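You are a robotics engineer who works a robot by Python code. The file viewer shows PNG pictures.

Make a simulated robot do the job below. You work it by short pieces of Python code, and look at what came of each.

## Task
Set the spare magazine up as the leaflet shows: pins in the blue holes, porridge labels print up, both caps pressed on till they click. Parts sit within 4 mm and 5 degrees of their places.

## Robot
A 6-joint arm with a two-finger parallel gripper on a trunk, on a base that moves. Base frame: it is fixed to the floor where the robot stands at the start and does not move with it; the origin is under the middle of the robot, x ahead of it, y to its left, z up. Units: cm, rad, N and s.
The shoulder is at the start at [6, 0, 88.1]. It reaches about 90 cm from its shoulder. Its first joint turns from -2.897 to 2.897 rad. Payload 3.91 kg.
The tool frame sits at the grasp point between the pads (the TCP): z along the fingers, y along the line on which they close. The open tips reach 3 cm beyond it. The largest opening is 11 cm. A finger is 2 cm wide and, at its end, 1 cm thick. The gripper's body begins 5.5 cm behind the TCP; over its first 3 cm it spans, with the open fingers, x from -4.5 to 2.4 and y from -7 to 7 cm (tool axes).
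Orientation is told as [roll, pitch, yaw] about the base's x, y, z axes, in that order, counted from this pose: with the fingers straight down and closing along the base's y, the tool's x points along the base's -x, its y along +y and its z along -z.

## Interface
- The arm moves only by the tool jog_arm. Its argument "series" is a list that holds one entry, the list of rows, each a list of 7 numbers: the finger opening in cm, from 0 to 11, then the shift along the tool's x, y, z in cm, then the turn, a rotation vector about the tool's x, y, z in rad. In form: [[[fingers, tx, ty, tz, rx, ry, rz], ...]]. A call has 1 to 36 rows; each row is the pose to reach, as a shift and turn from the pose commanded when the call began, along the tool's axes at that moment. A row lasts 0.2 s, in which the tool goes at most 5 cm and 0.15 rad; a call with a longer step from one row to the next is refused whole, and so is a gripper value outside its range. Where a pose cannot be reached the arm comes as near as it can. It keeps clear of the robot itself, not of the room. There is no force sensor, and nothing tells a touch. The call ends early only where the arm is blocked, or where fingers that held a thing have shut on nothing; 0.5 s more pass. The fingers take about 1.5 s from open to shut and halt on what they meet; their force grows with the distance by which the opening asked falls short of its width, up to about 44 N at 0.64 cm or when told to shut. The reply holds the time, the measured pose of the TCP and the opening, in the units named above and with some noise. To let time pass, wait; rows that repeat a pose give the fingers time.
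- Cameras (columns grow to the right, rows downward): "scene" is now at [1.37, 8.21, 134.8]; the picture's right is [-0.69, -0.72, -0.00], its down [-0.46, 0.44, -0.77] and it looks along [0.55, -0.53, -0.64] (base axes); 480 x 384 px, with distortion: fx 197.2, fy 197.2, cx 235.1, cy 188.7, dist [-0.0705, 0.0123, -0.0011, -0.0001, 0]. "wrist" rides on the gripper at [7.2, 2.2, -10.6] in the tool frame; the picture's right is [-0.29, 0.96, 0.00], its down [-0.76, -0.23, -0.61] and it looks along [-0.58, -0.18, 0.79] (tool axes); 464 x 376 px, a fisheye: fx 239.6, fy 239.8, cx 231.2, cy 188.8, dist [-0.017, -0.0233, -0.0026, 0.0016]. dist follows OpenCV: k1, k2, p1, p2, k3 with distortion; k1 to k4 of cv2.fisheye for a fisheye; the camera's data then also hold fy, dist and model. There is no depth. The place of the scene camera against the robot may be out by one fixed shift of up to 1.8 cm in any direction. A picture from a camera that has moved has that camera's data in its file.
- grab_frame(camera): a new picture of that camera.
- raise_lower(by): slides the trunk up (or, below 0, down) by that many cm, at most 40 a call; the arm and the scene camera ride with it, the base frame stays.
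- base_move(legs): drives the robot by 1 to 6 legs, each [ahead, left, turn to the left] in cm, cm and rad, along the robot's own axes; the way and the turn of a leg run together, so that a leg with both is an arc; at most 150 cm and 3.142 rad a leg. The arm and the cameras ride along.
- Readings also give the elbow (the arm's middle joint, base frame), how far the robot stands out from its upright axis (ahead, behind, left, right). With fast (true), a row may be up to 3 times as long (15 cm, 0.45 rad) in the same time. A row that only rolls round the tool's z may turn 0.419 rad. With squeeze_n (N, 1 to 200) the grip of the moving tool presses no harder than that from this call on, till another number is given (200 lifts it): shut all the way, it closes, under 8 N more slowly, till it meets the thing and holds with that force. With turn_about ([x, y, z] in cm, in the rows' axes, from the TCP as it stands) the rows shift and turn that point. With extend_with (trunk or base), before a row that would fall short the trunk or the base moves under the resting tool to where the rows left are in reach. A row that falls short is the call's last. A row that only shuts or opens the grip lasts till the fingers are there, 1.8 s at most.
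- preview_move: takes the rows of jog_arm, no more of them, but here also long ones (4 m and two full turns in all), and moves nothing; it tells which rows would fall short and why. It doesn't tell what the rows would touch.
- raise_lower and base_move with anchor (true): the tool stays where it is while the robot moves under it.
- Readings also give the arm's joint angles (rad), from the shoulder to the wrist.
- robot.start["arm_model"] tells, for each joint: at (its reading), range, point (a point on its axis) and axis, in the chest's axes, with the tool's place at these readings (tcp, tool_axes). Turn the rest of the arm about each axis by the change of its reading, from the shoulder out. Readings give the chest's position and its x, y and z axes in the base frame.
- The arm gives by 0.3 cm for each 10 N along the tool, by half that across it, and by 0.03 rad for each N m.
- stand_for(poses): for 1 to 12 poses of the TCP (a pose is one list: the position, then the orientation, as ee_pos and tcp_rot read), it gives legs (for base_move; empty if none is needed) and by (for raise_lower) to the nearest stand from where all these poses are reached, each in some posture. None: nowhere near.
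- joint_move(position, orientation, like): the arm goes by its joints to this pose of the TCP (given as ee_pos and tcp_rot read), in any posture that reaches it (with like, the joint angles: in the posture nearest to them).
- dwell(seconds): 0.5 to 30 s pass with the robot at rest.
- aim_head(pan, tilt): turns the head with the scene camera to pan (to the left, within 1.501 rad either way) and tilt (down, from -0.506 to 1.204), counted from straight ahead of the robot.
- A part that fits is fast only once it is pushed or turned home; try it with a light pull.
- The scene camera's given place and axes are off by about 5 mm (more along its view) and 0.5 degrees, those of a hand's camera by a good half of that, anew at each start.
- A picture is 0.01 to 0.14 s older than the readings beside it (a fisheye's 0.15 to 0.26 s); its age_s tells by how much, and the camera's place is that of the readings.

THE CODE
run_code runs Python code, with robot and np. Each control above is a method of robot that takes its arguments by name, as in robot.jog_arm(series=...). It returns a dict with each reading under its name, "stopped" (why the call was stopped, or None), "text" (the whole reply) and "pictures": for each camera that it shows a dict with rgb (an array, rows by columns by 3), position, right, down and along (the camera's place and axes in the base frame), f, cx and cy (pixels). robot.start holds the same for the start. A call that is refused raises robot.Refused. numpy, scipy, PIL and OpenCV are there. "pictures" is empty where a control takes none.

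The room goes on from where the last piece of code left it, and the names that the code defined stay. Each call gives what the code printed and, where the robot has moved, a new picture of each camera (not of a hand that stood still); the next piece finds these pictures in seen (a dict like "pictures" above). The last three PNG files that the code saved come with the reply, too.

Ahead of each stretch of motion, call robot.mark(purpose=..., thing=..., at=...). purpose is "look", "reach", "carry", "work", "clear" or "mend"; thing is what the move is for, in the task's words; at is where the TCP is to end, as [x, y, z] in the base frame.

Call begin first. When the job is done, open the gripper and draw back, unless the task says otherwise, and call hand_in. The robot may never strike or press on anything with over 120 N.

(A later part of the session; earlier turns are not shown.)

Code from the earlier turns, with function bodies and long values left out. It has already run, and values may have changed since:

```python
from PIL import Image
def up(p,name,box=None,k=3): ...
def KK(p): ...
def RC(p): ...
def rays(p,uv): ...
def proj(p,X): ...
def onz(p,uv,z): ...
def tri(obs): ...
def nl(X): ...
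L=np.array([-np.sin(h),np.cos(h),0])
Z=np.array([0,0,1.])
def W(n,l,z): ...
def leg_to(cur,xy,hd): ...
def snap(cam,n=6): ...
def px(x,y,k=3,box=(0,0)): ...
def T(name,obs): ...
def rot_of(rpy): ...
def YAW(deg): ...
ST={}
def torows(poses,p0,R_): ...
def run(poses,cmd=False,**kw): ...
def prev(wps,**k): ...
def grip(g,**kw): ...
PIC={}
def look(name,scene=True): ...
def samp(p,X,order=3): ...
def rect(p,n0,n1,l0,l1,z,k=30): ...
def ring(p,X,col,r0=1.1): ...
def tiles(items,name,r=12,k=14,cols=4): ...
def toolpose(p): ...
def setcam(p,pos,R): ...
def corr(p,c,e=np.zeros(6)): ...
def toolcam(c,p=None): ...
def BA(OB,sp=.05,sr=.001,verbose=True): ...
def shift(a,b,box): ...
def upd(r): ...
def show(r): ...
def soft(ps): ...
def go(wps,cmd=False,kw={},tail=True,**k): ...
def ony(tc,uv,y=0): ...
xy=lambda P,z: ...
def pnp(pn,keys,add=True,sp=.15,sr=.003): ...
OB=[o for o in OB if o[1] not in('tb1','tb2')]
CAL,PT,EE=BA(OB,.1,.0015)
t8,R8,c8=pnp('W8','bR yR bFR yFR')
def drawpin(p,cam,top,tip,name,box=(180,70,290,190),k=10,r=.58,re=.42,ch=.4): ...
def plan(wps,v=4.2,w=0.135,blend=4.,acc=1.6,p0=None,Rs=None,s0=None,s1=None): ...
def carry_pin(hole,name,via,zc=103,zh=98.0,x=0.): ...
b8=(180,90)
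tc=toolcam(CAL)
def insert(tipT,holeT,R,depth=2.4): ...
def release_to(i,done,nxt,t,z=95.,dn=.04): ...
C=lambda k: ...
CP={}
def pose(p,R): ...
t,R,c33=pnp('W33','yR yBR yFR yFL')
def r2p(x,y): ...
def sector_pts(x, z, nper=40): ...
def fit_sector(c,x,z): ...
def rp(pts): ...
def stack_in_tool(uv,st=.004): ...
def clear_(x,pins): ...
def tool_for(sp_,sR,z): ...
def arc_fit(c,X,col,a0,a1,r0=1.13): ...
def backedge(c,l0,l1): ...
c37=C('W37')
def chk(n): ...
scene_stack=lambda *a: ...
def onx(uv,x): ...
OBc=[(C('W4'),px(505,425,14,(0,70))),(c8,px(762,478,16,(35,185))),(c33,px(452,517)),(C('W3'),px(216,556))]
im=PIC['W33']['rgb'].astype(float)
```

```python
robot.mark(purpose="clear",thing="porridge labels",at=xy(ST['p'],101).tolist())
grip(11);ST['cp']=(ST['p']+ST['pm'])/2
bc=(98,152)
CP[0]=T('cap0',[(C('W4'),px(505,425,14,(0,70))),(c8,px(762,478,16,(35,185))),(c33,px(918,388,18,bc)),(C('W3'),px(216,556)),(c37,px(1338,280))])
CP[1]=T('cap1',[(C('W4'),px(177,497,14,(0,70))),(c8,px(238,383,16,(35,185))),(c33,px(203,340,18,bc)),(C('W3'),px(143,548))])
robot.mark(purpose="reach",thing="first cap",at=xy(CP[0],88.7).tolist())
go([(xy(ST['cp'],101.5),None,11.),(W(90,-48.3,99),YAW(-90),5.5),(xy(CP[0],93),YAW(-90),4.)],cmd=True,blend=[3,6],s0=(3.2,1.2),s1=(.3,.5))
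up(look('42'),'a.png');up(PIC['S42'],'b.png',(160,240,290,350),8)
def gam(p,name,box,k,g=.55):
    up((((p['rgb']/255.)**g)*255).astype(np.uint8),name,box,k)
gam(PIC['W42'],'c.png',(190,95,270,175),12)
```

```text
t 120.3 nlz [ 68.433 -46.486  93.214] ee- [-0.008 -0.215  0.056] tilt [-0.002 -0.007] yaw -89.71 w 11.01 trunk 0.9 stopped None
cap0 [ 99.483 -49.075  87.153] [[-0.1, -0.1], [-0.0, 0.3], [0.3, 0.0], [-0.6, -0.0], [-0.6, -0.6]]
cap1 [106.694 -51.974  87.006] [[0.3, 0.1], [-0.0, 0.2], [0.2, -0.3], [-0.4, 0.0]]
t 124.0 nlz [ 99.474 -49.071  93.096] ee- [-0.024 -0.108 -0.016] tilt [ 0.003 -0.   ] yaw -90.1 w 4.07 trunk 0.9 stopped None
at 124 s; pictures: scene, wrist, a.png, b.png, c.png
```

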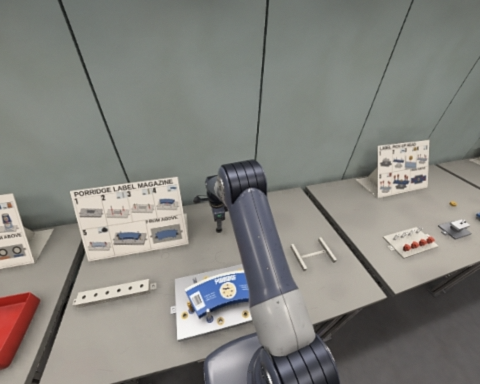

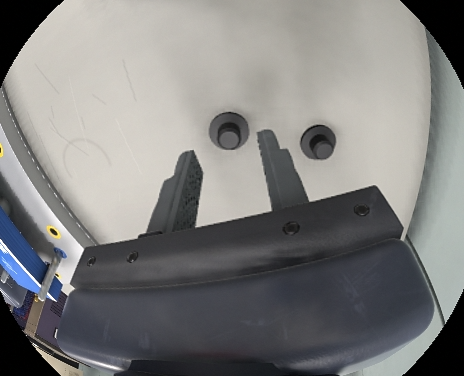

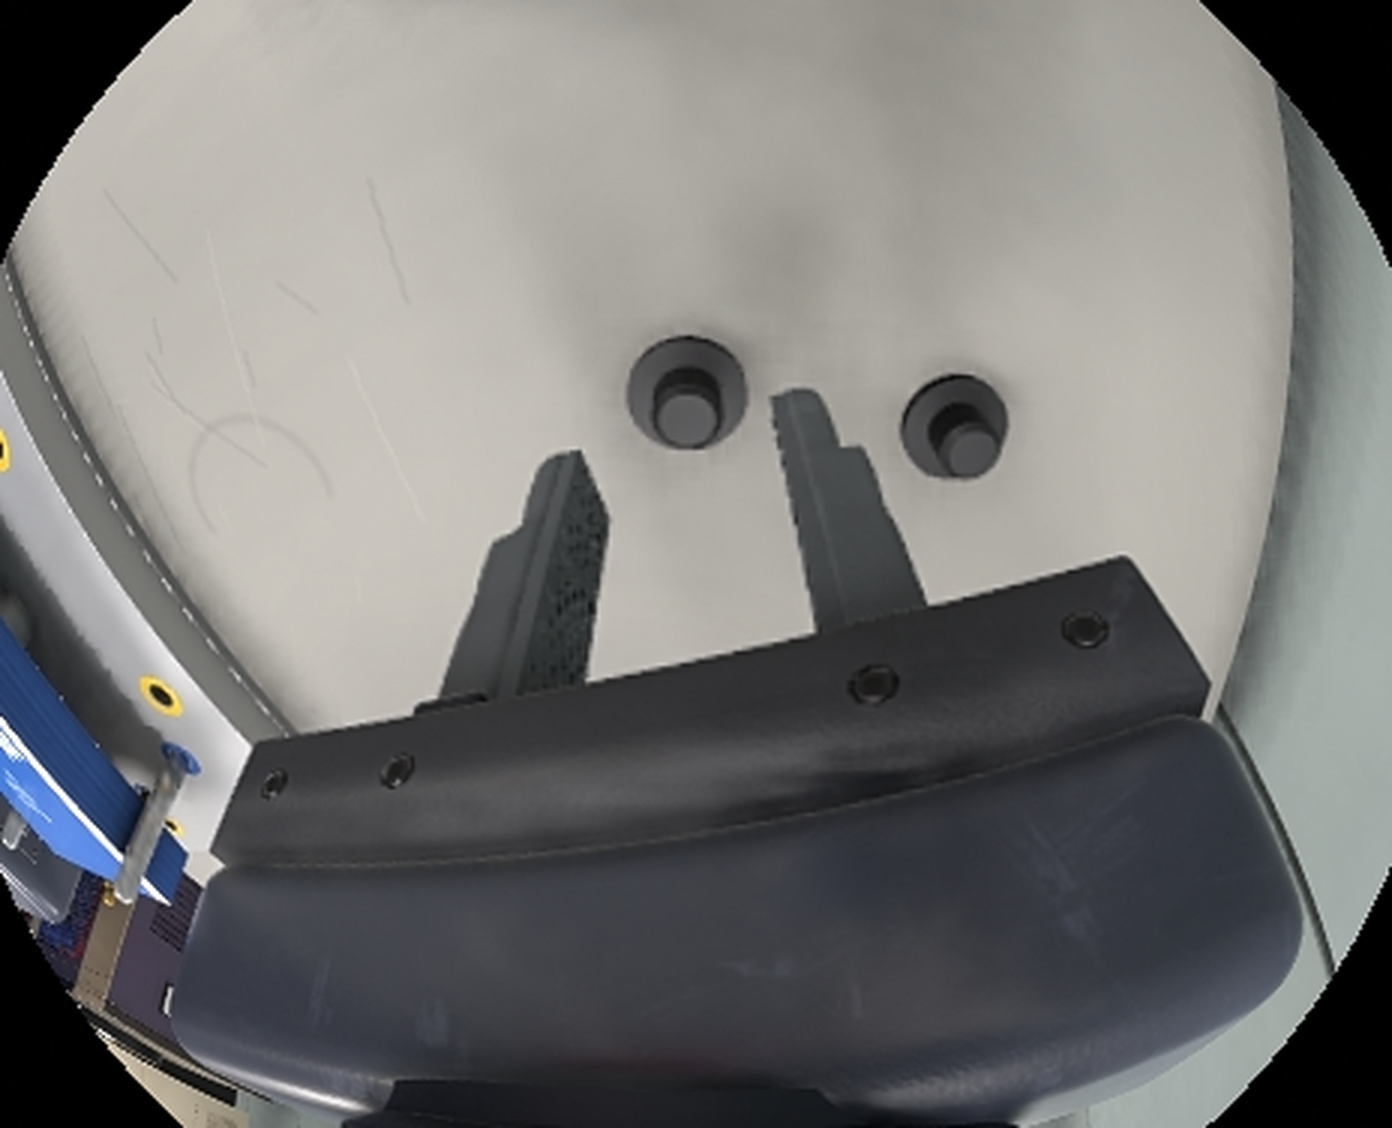

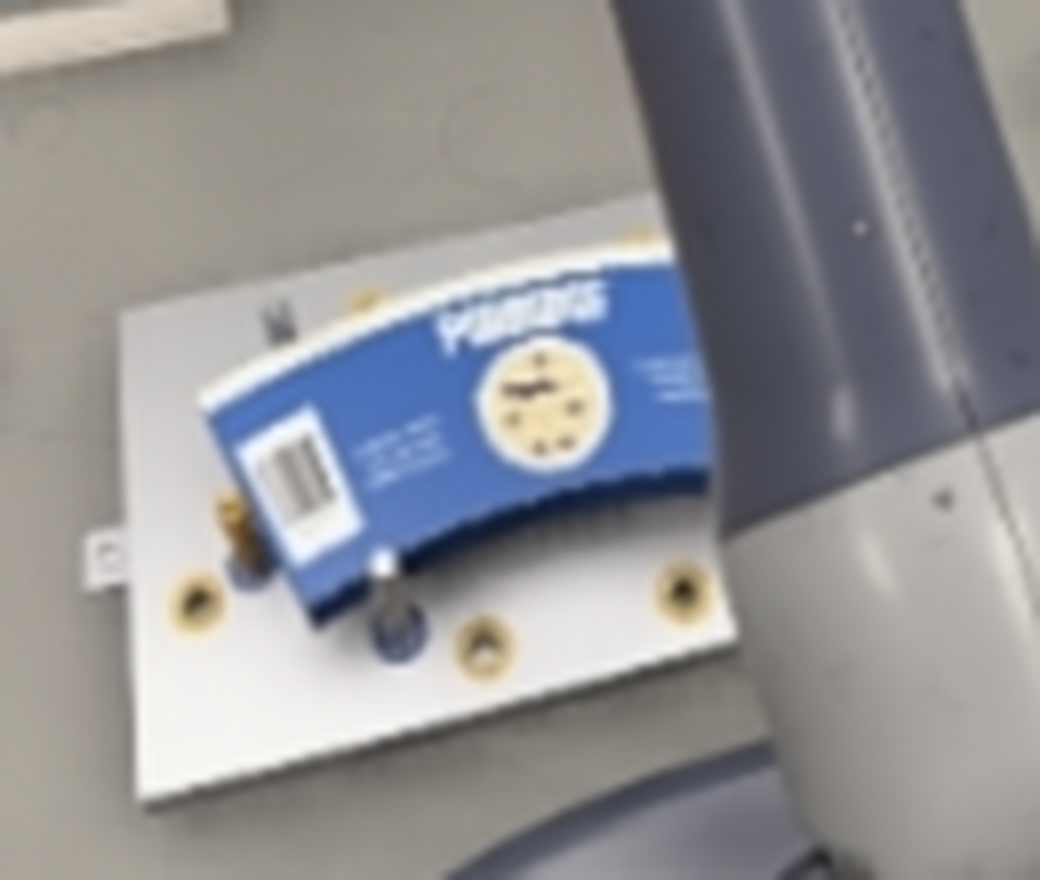

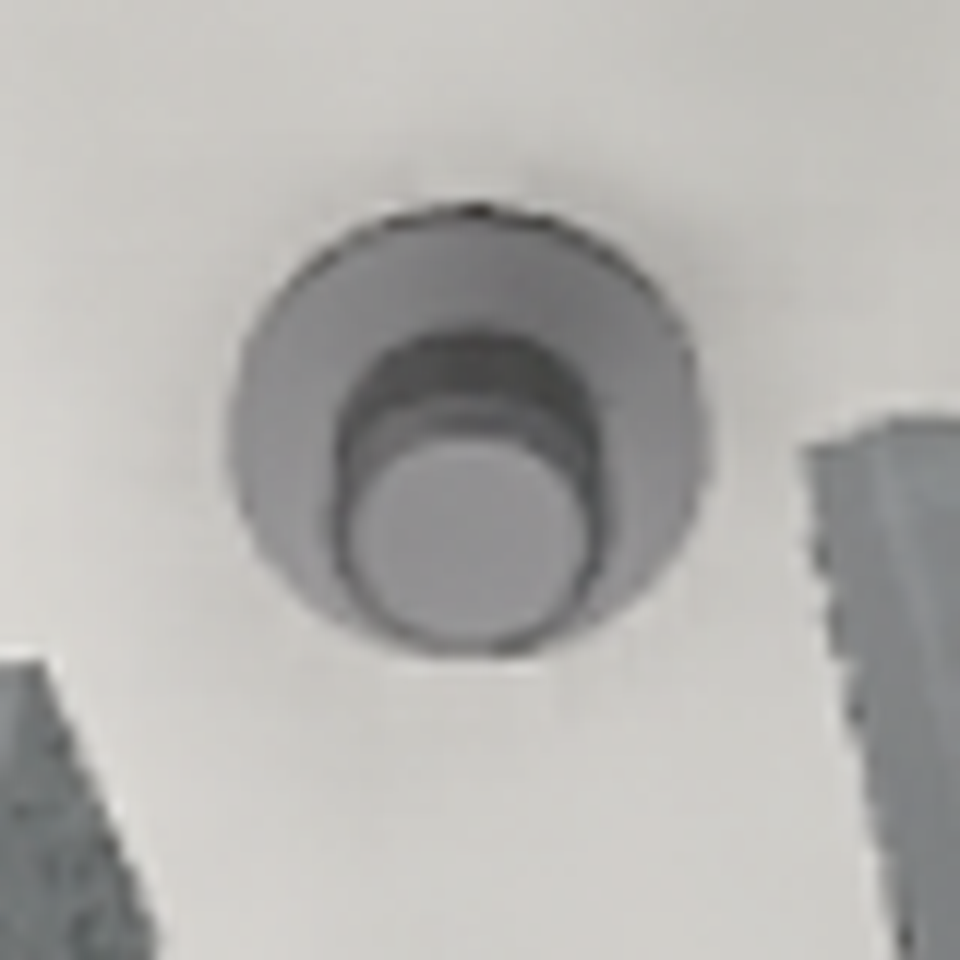

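```python
c42=C('W42');bq=(190,95)
CP[0]=T('cap0',[(C('W4'),px(505,425,14,(0,70))),(c8,px(762,478,16,(35,185))),(c33,px(918,388,18,bc)),(c37,px(1338,280)),(c42,px(469,541,12,bq))])
CP[1]=T('cap1',[(C('W4'),px(177,497,14,(0,70))),(c8,px(238,383,16,(35,185))),(c33,px(203,340,18,bc)),(c42,px(969,451))])
fl=T('flange0',[(c33,px(953,325,18,bc)),(c42,px(469,438,12,bq))])
def zon(c,uv,X):
    d=rays(c,uv)[0];tt=((X-c['position'])[:2]@d[:2])/(d[:2]@d[:2]);return (c['position']+d*tt)[2]
X=onz(c42,px(469,541,12,bq),CP[0][2])[0];zf=zon(c42,px(469,438,12,bq),X);print(nl(X),'flange z',zf)
print('flange dia',np.linalg.norm(np.diff(onz(c42,[px(228,438,12,bq),px(711,438,12,bq)],zf),axis=0)),'knob',np.linalg.norm(np.diff(onz(c42,[px(331,510,12,bq),px(607,510,12,bq)],CP[0][2]-.4),axis=0)))
T('stain',[(C('W4'),px(315,190)),(c33,px(702,450)),(c37,px(1097,262)),(c42,px(262,492))])
T('scratch end',[(c33,px(566,149)),(c42,px(421,519))])
Image.fromarray(np.hstack([rect(c,84,103,-54,-41,85.15,35) for c in(c33,C('W4'),c42)])).save('a.png')
```

```text
cap0 [ 99.391 -49.178  87.313] [[-0.6, -0.5], [-0.4, 0.4], [0.2, -0.1], [-0.2, 0.5], [-1.1, -3.1]]
cap1 [106.404 -52.108  87.326] [[-0.3, -0.6], [-0.5, 0.6], [0.3, -0.3], [-0.7, -2.1]]
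flange0 [ 99.429 -49.19   86.238] [[-0.2, -0.0], [-0.5, -0.2]]
[[ 99.393 -49.449  87.313]] flange z 85.68150500213028
flange dia 3.262247025678946 knob 1.7562462631308369
stain [ 84.962 -47.825  85.433] [[-0.4, -3.2], [0.0, 1.5], [0.1, -1.0], [-0.3, -1.7]]
scratch end [ 85.513 -60.853  74.552] [[21.7, 16.4], [25.9, 19.4]]
at 124 s; pictures: a.png
```

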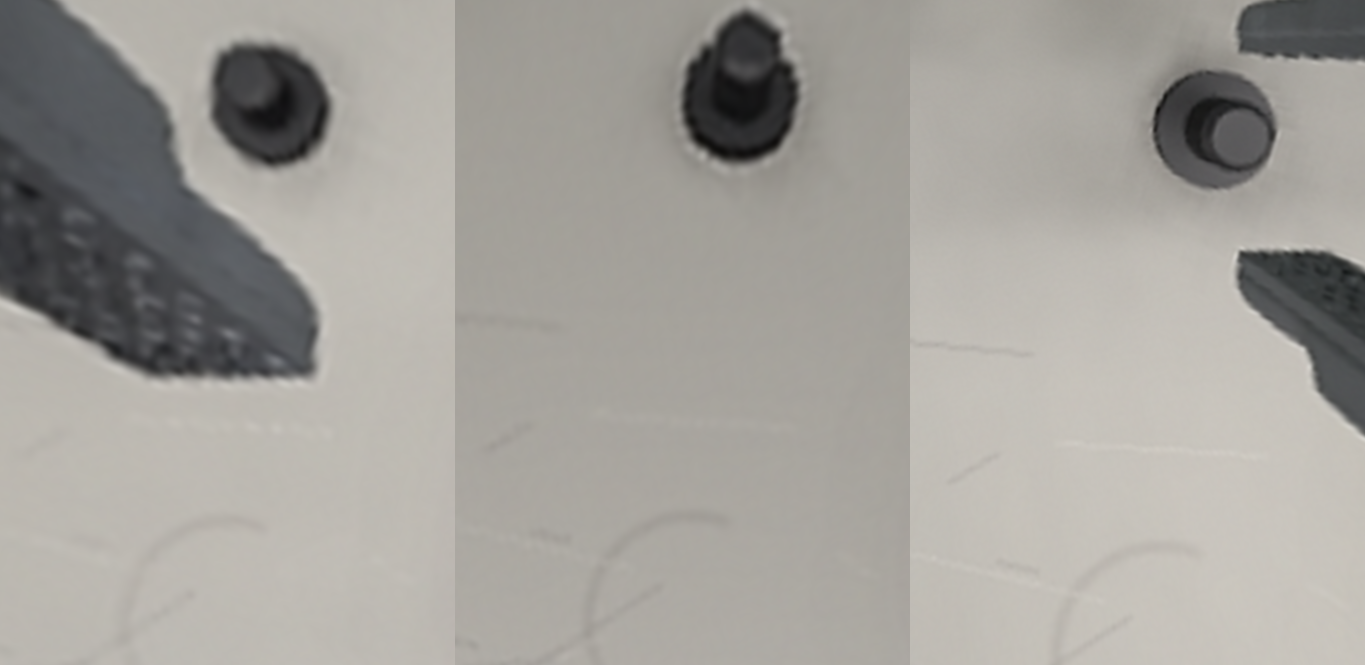

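```python
OB2=list(OB)
for n in('37','38','39','40','41'):
    c=C('W'+n);X,e=arc_fit(c,PT['yBL'],'y',-70,70) if n<'40' else arc_fit(c,PT['yBL'],'y',-150,150);OB2.append(('W'+n,'yBL',proj(c,X)[0],.25))
OB2+=[('W4','cap0',px(505,425,14,(0,70)),.5),('W8','cap0',px(762,478,16,(35,185)),.5),('W33','cap0',px(918,388,18,bc),.3),('W37','cap0',px(1338,280),.5),('W42','cap0',px(469,541,12,bq),.3),
('W4','cap1',px(177,497,14,(0,70)),.5),('W8','cap1',px(238,383,16,(35,185)),.5),('W33','cap1',px(203,340,18,bc),.3),('W42','cap1',px(969,451),.4),('W42','yBR',px(161,696),.4)]
rq=lambda c,x,y:proj(c,W(103-y/35,-41-x/35,85.15))[0]
OB2+=[('W4','sc1',rq(C('W4'),559-455,327),.8),('W42','sc1',rq(c42,1033-910,354),.8),('W4','sc2',rq(C('W4'),510-455,437),.6),('W42','sc2',rq(c42,972-910,468),.6),('W33','sc2',rq(c33,44,444),.8),('W4','sc3',rq(C('W4'),591-455,636),.6),('W42','sc3',rq(c42,1058-910,663),.6),('W33','sc3',rq(c33,124,641),.8)]
CAL2,PT2,EE2=BA(OB2,.1,.0012)
```

```text
S1 rms 0.17 E [-0.012  0.005 -0.005] [ 0.148  0.101 -0.029]
S2 rms 0.15 E [ 0.011 -0.007 -0.001] [-0.214 -0.001 -0.073]
W0 rms 0.41 E [-0.054  0.072 -0.071] [0.758 0.357 0.243]
W1 rms 0.35 E [ 0.079  0.162 -0.008] [ 0.189 -0.353  0.149]
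W10 rms 0.1 E [0.052 0.113 0.063] [ 0.412 -0.079  0.484]
W11 rms 0.05 E [0.046 0.036 0.141] [0.228 0.058 0.051]
W12 rms 0.03 E [-0.048  0.025 -0.064] [-0.098 -0.027 -0.155]
W15 rms 0.02 E [ 0.015 -0.057  0.008] [-0.087  0.018  0.01 ]
W16 rms 0.01 E [-0.024  0.005 -0.002] [ 0.021  0.012 -0.039]
W19 rms 0.03 E [-0.005 -0.075  0.011] [-0.089  0.077  0.113]
W20 rms 0.03 E [ 0.01  -0.05  -0.015] [ 0.125 -0.086  0.125]
W23 rms 0.01 E [0.042 0.012 0.004] [-0.012 -0.057  0.017]
W24 rms 0.03 E [-0.144  0.042 -0.03 ] [ 0.126  0.18  -0.226]
W27 rms 0.01 E [-0.05  -0.034 -0.011] [-0.008  0.067 -0.011]
W28 rms 0.02 E [-0.126 -0.011 -0.011] [ 0.038  0.077 -0.04 ]
W3 rms 0.1 E [ 0.044  0.004 -0.014] [ 0.073 -0.474 -0.178]
W31 rms 0.03 E [ 0.109 -0.064  0.063] [-0.206 -0.131  0.02 ]
W32 rms 0.01 E [-0.036  0.018 -0.026] [ 0.063  0.04  -0.01 ]
W33 rms 0.16 E [ 0.144 -0.074  0.005] [-0.216 -0.413  0.257]
W37 rms 0.52 E [0.024 0.078 0.007] [ 0.088 -0.085 -0.647]
W38 rms 0.05 E [ 0.11  -0.071  0.024] [-0.144 -0.133 -0.155]
W39 rms 0.04 E [-0.115  0.087 -0.028] [0.13  0.118 0.169]
W4 rms 0.24 E [ 0.04  -0.406 -0.001] [-0.524  0.331 -0.495]
W40 rms 0.03 E [-0.066  0.05  -0.019] [0.069 0.065 0.107]
W41 rms 0.04 E [ 0.104 -0.109  0.031] [-0.081 -0.076 -0.172]
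W42 rms 0.18 E [-0.003  0.154 -0.114] [ 0.042 -0.107  0.214]
W5 rms 0.17 E [-0.019 -0.097 -0.036] [-0.176  0.04   0.004]
W6 rms 0.14 E [-0.064  0.058  0.012] [ 0.097  0.067 -0.145]
W8 rms 0.08 E [-0.12  -0.019  0.049] [-0.08  -0.092 -0.131]
W9 rms 0.04 E [ 0.136 -0.031  0.049] [ 0.041 -0.106  0.15 ]
screws [-0.161  0.591  0.093 -0.276  0.069 -0.057 -0.136 -0.083] tips [ 0.177  0.017 -1.055  0.282  0.668 -0.133 -1.619  0.677  0.2    0.215  0.766  0.276]
cost 58.17884558113323 c [-0.081  0.112 -0.001] [-3.587  0.614 -2.384] [0.262 0.769 0.496] [-1.931  9.638 -1.421] g [88.335  2.224 -6.269  4.602  2.524  0.918  2.978] sd [0.039 0.032 0.101] [1.179 1.779 1.271] 0.11162451639239812
bBL [ 72.63  -36.188  88.339]; bBR [ 72.626 -56.632  88.338]; bFL [ 61.815 -39.032  88.336]; bFR [ 61.819 -53.829  88.336]; bL [ 65.893 -33.549  88.337]; bR [ 65.882 -59.299  88.336]; cBL [ 78.261 -28.433  88.334]; cBR [ 78.302 -64.389  88.336]; cFR [ 58.314 -64.343  88.333]; cap0 [ 99.421 -49.211  87.326]; cap1 [106.47  -52.123  87.301]; rk1 [ 80.505 -18.966  88.506]; rk2 [ 76.18  -18.937  88.335]; sc1 [ 93.228 -44.191  85.787]; sc2 [ 90.086 -42.579  85.757]; sc3 [ 84.572 -44.928  85.656]; screw [ 78.388 -20.144  86.297]; top3 [78.425 -8.325 96.414]; top5 [ 78.385 -16.402  96.487]; yBL [ 75.452 -39.962  88.329]; yBR [ 75.44  -52.89   88.336]; yFL [ 60.444 -42.269  88.335]; yFR [ 60.441 -50.587  88.323]; yL [ 64.839 -31.162  88.333]; yR [ 64.831 -61.675  88.342];
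at 124 s; pictures: none, as the robot has not moved
```

```python
ST['cp']=ST['p'].copy()
go([(W(99.43,-49.3,89.2),YAW(-90),3.6)],cmd=True,v=1.4,s1=(.3,.4))
look('43',False);bq2=(180,115);gam(PIC['W43'],'a.png',(180,115,280,195),10)
```

```text
t 125.6 nlz [ 99.398 -49.307  89.212] ee- [ 0.01  -0.037 -0.052] tilt [0.003 0.   ] yaw -90.08 w 3.79 trunk 0.9 stopped None
at 126 s; pictures: scene, wrist, a.png
```

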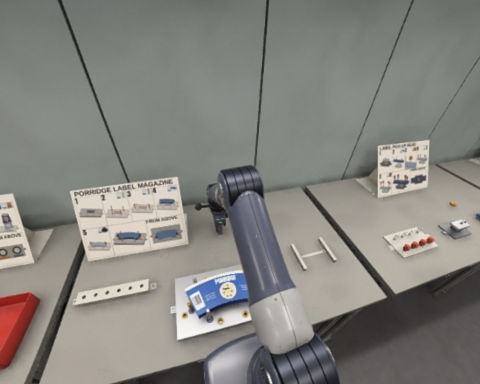

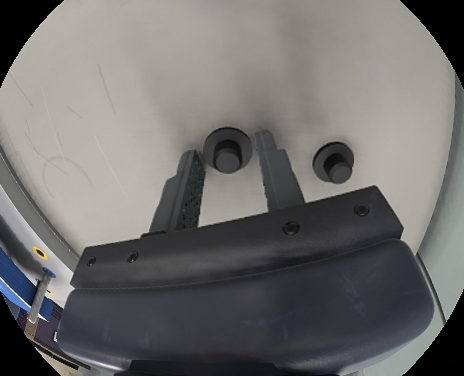

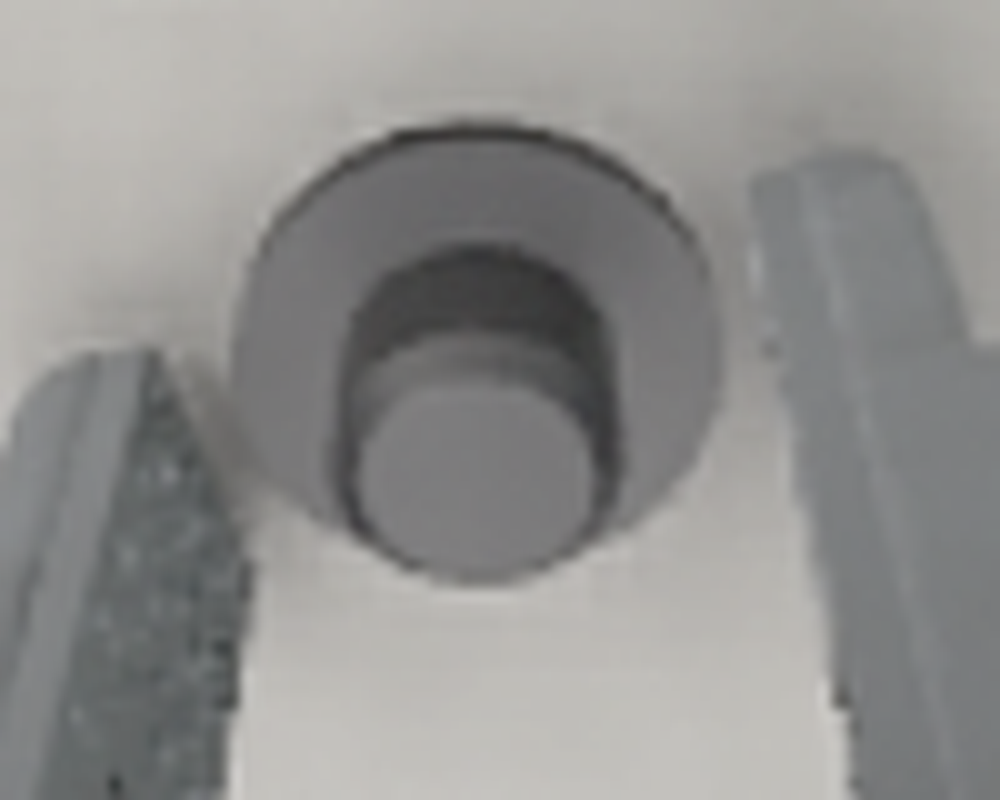

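```python
print(onz(tc,px(477,346,10,bq2),3.2),onz(tc,px(477,480,10,bq2),1.6))
grip(0);look('44',False);gam(PIC['W44'],'a.png',(180,115,280,195),10)
```

```text
[[ 0.17 -0.01  3.2 ]] [[ 0.118 -0.01   1.6  ]]
t 126.2 nlz [ 99.466 -49.345  89.142] ee- [-0.004  0.072  0.008] tilt [ 0.003 -0.001] yaw -90.04 w 2.94 trunk 0.9 stopped None
at 126 s; pictures: scene, wrist, a.png
```

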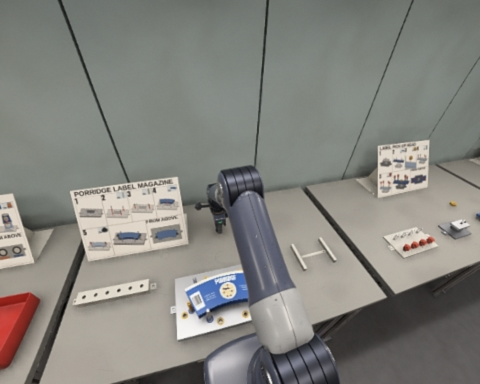

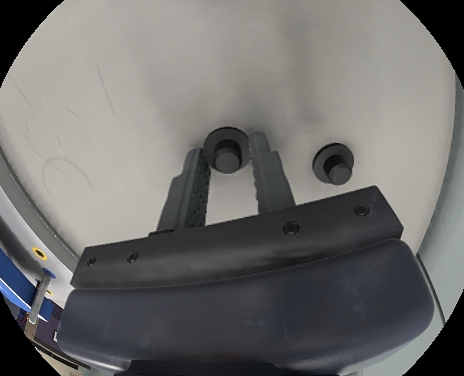

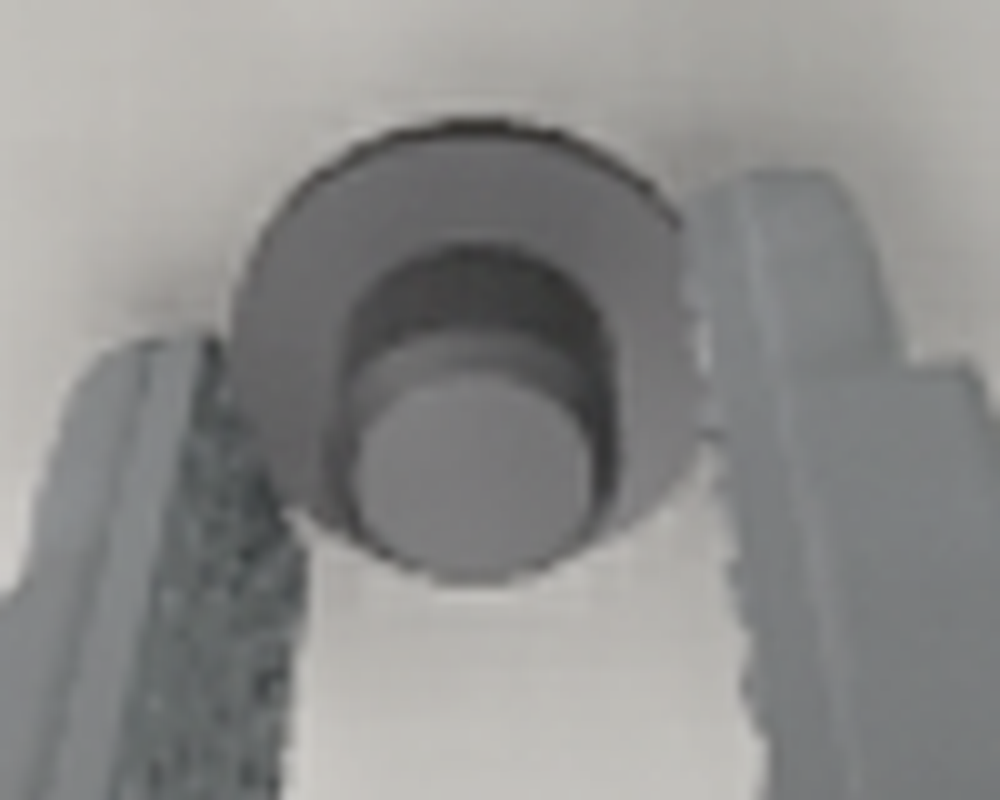

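```python
robot.mark(purpose="mend",thing="first cap, grip on its knob",at=(ST['cp']+W(0,.22,.35)).tolist())
grip(3.6)
go([(ST['cp']+W(0,.22,.36),None,None)],cmd=True,v=.4,tail=False)
grip(0);look('45',False);gam(PIC['W45'],'a.png',(180,115,280,195),10)
```

```text
t 126.8 nlz [ 99.433 -49.373  89.158] ee- [-0.001  0.074  0.012] tilt [ 0.002 -0.002] yaw -90.04 w 3.54 trunk 0.9 stopped None
t 127.8 nlz [ 99.498 -49.099  89.405] ee- [ 0.002 -0.067  0.105] tilt [ 0.002 -0.001] yaw -90.01 w 3.54 trunk 0.9 stopped None
t 128.5 nlz [ 99.435 -49.014  89.607] ee- [-0.056 -0.066  0.043] tilt [-0.    -0.001] yaw -89.99 w 1.62 trunk 0.9 stopped None
at 129 s; pictures: scene, wrist, a.png
```

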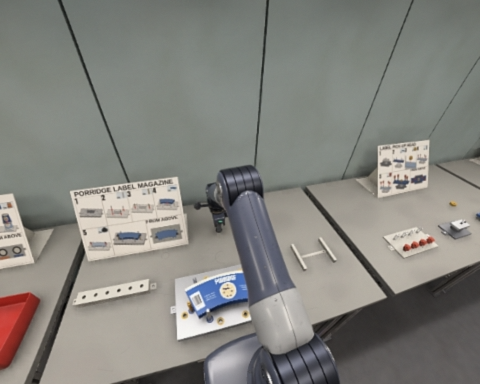

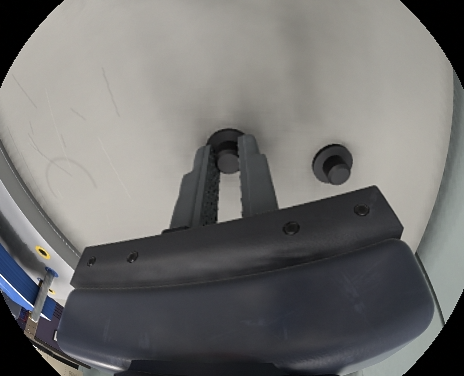

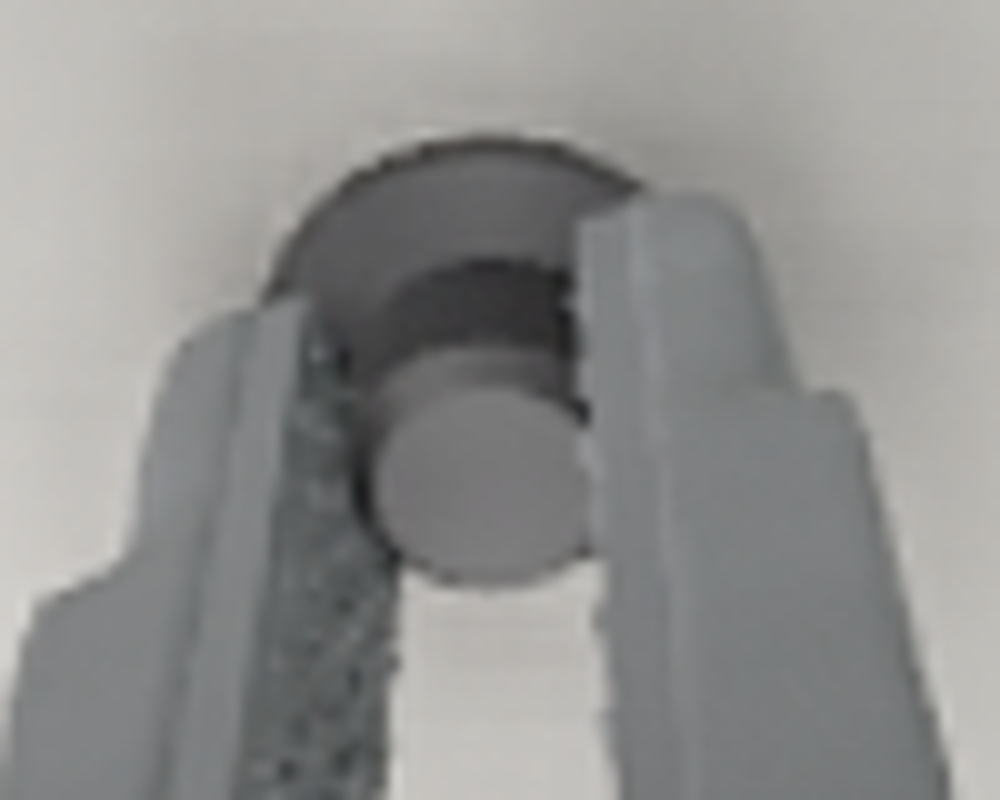

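```python
print(onz(tc,px(488,486,10,bq2),1.7),onz(tc,px(488,146,10,bq2),3.3))
Hh=PT['bL']-.1*L
robot.mark(purpose="carry",thing="first cap onto left brass pin",at=xy(Hh,97.8).tolist())
ST['cp']=(ST['p']+ST['pm'])/2
go([(xy(ST['cp'],95),None,None),(W(84,-42,104.3),None,None),(xy(Hh,104.3),YAW(-90),None)],cmd=True,blend=[2.5,6],s1=(.3,.5))
up(look('46'),'a.png');gam(PIC['W46'],'b.png',(180,90,280,190),10,.8)
```

```text
[[0.002 0.022 1.7  ]] [[1.455 0.455 3.3  ]]
t 131.8 nlz [ 65.895 -33.482 104.177] ee- [ 0.033 -0.014  0.073] tilt [-0.001 -0.003] yaw -90.0 w 1.61 trunk 0.9 stopped None
at 132 s; pictures: scene, wrist, a.png, b.png
```

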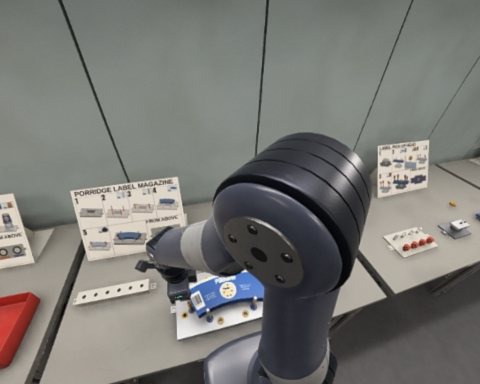

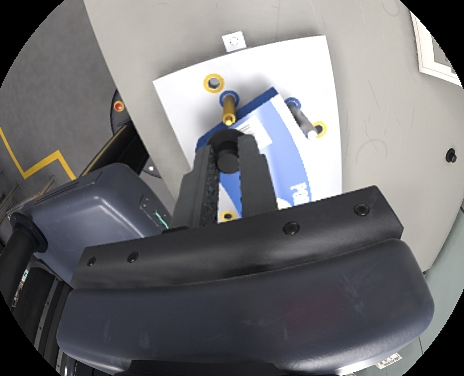

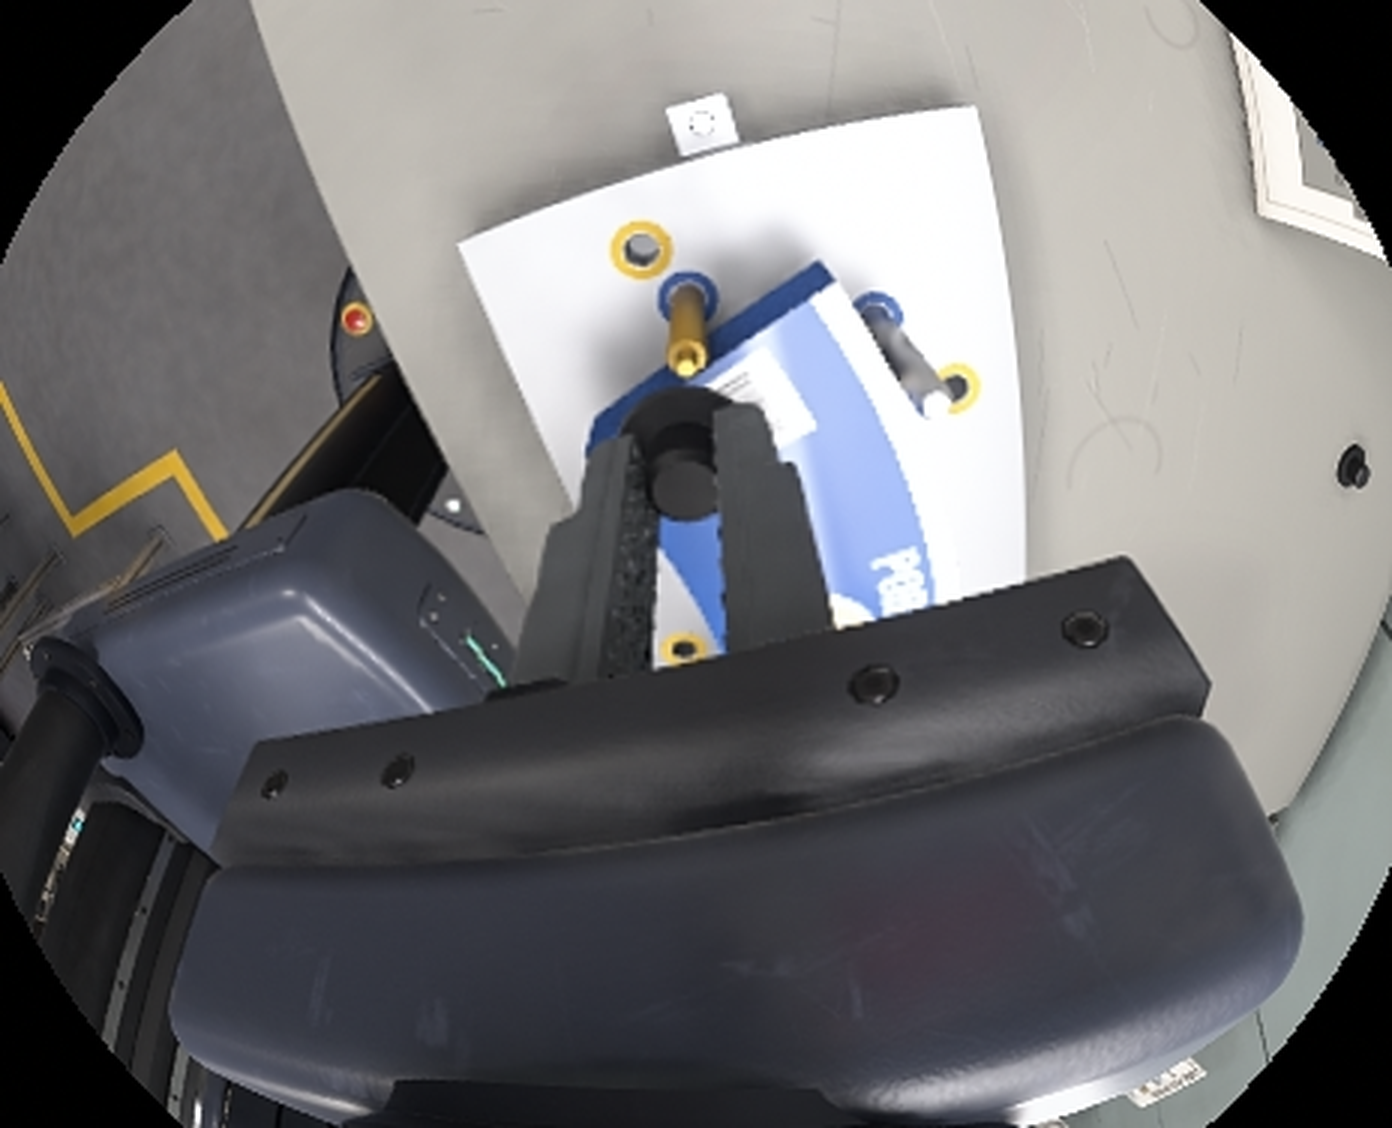

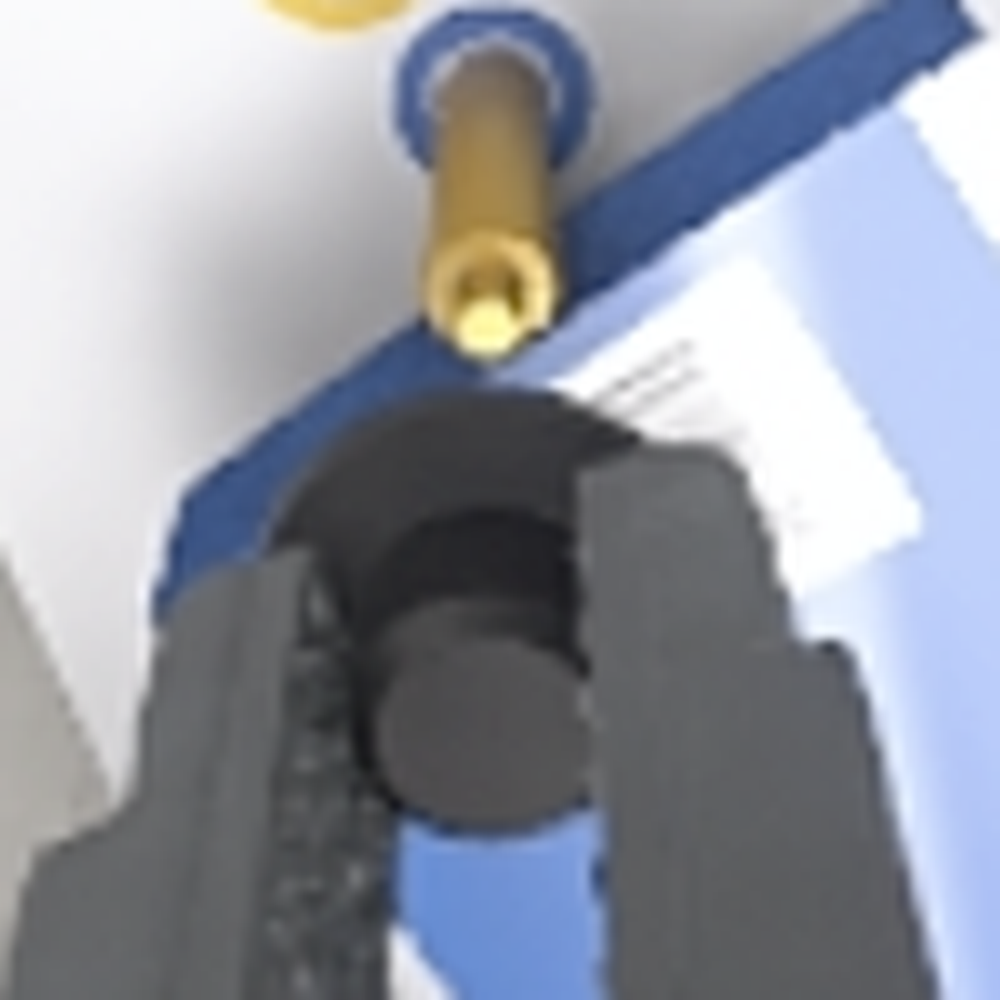

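```python
capT=np.array([0.0,.02,3.55])
c=C('W46');yl=ring(c,PT['yL'],'y')[0];bl=arc_fit(c,PT['bL']+yl-PT['yL'],'b',0,180)[0]
stud=onz(c,px(487,328,10,b8),95.23)[0];sh=onz(c,px(489,290,10,b8),94.22)[0]
print('yL err',nl(yl-PT['yL']),'hole',nl(bl),'shoulder',nl(sh),'stud',nl(stud))
rel=stud-yl
d=stud-(ST['p']+ST['R'].apply(capT));print(nl(d))
go([(ST['cp']+d+.45*Z,None,None)],cmd=True,v=1.6,s1=(.3,.4))
def capchk(n,key,rel):
    look(n);c=C('W'+n);o=ring(c,PT[key],'y');d=o[0]+rel-(ST['p']+ST['R'].apply(capT));print('ring r',o[1:],'stud - cap',nl(d))
    gam(PIC['W'+n],'b.png',(170,80,290,200),8,.7);return d
d=capchk('47','yL',rel)
```

```text
yL err [[-0.092 -0.237  0.   ]] hole [[ 65.824 -33.655  88.17 ]] shoulder [[ 65.791 -33.746  94.22 ]] stud [[ 65.788 -33.719  95.23 ]]
[[-0.123 -0.225 -5.397]]
t 133.3 nlz [ 65.732 -33.666  99.108] ee- [-0.031 -0.162  0.142] tilt [ 0.    -0.003] yaw -90.03 w 1.61 trunk 0.9 stopped None
ring r (np.float64(1.136627959853204), np.float64(0.009414818044777245)) stud - cap [[ 0.009 -0.009 -0.328]]
at 133 s; pictures: scene, wrist, b.png
```

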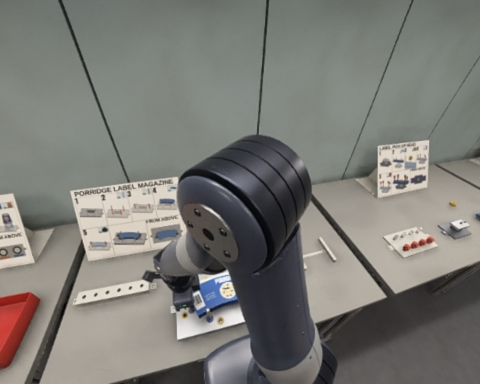

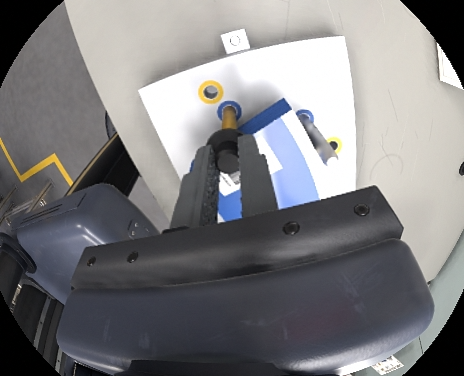

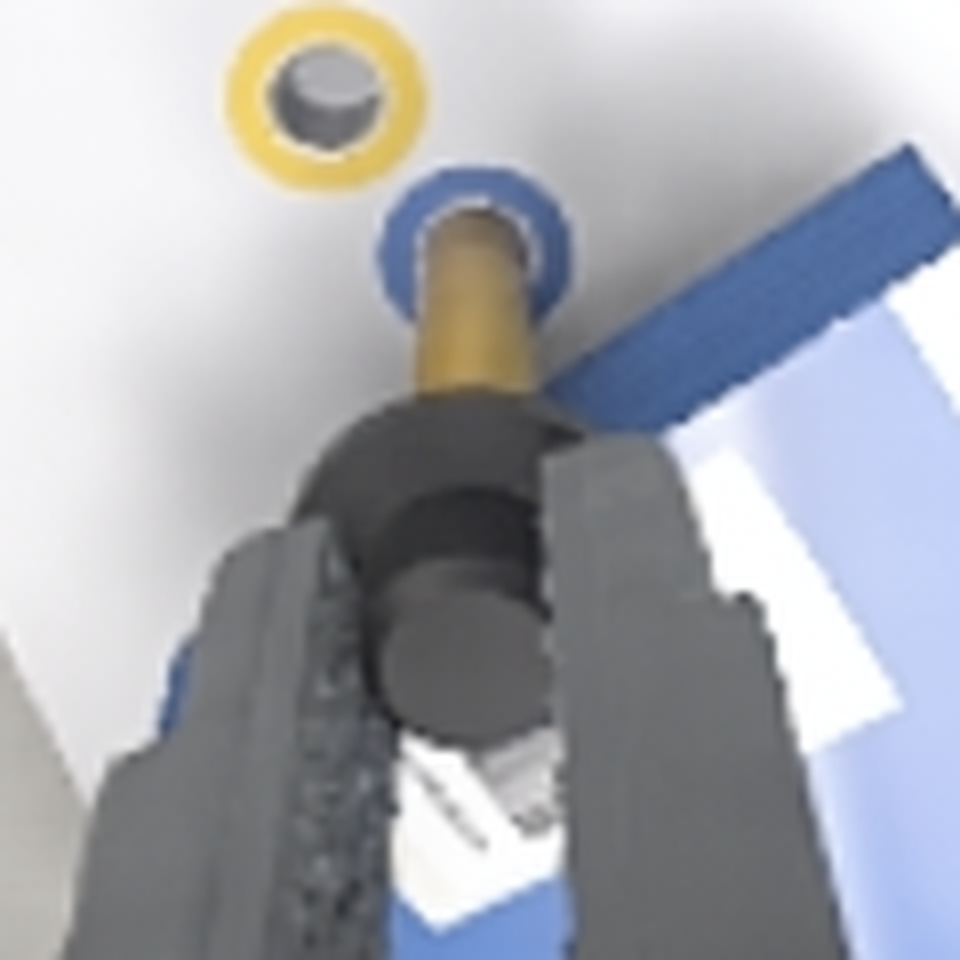

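```python
def width(pn,l0,l1):
    c=C(pn);ls=np.linspace(l0,l1,30);s_=np.arange(-.6,.6,.01);out=[]
    for n0,sg in((78.33,1),(58.3,-1)):
        cc=samp(c,np.array([[W(n0+sg*a,l,88.165) for a in s_] for l in ls]).reshape(-1,3)).reshape(30,-1,3).mean(-1).mean(0)
        d=np.clip(-np.gradient(cc),0,None)**3;out.append(n0+sg*(d*s_).sum()/d.sum())
    w_=out[0]-out[1];Hc=c['position'][2]-88.165
    return toolpose(PIC[pn])[0][2]-(1-20.1/w_)*Hc
print(width('W46',-29,-32),width('W47',-29,-32),ST['cp'][2])
robot.mark(purpose="work",thing="press first cap onto left brass pin",at=xy(ST['cp'],97.75).tolist())
go([(ST['cp']-1.5*Z,None,None)],cmd=True,v=.35)
d=capchk('48','yL',rel);print(width('W48',-29,-32),ST['cp'][2])
```

```text
104.18403938635456 99.33500613353941 99.35286136891438
t 134.8 nlz [ 65.866 -33.642  98.372] ee- [-0.061 -0.035  0.048] tilt [0.004 0.001] yaw -89.96 w 1.61 trunk 0.9 stopped None
ring r (np.float64(1.1441432366387698), np.float64(0.008541924562740338)) stud - cap [[-0.069 -0.165  0.408]]
98.35734210087793 97.85286136891438
at 135 s; pictures: scene, wrist, b.png
```

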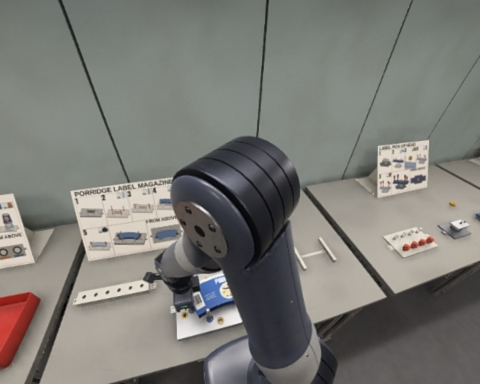

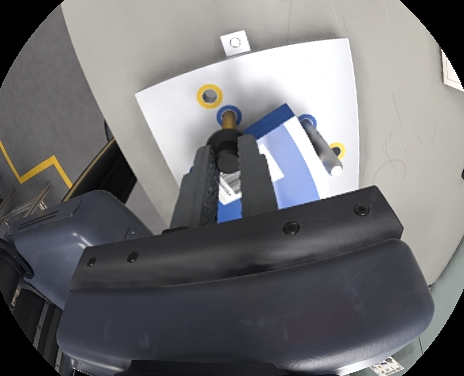

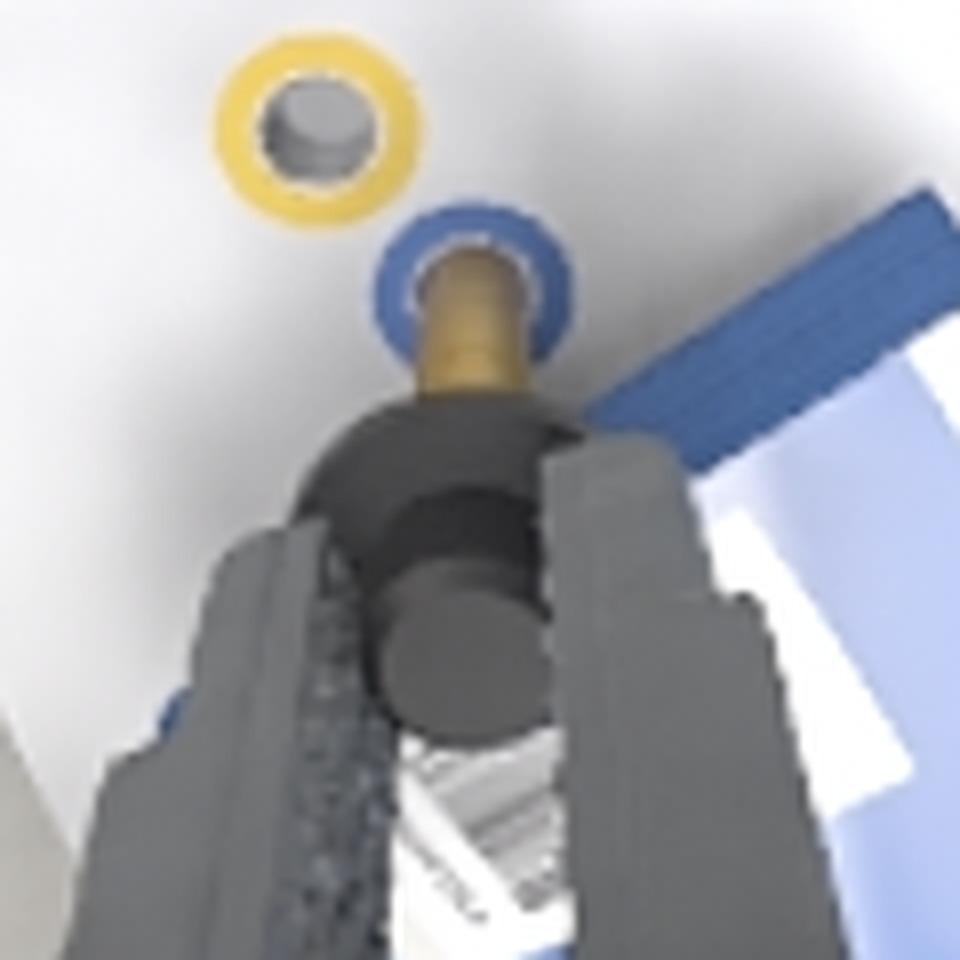

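```python
go([(ST['cp']+W(-.04,-.06,-1.0),None,None)],cmd=True,v=.3)
d=capchk('49','yL',rel);print(width('W49',-29,-32),ST['cp'][2],shift(PIC['W47'],PIC['W49'],(218,140,237,168)))
```

```text
t 136.1 nlz [ 65.621 -33.725  98.199] ee- [0.068 0.057 0.051] tilt [0.008 0.006] yaw -90.02 w 1.61 trunk 0.9 stopped None
ring r (np.float64(1.1427719917471864), np.float64(0.010188776647092663)) stud - cap [[-0.065 -0.102  0.58 ]]
98.20000048201469 96.85286136891438 [0.278 1.063]
at 136 s; pictures: scene, wrist, b.png
```

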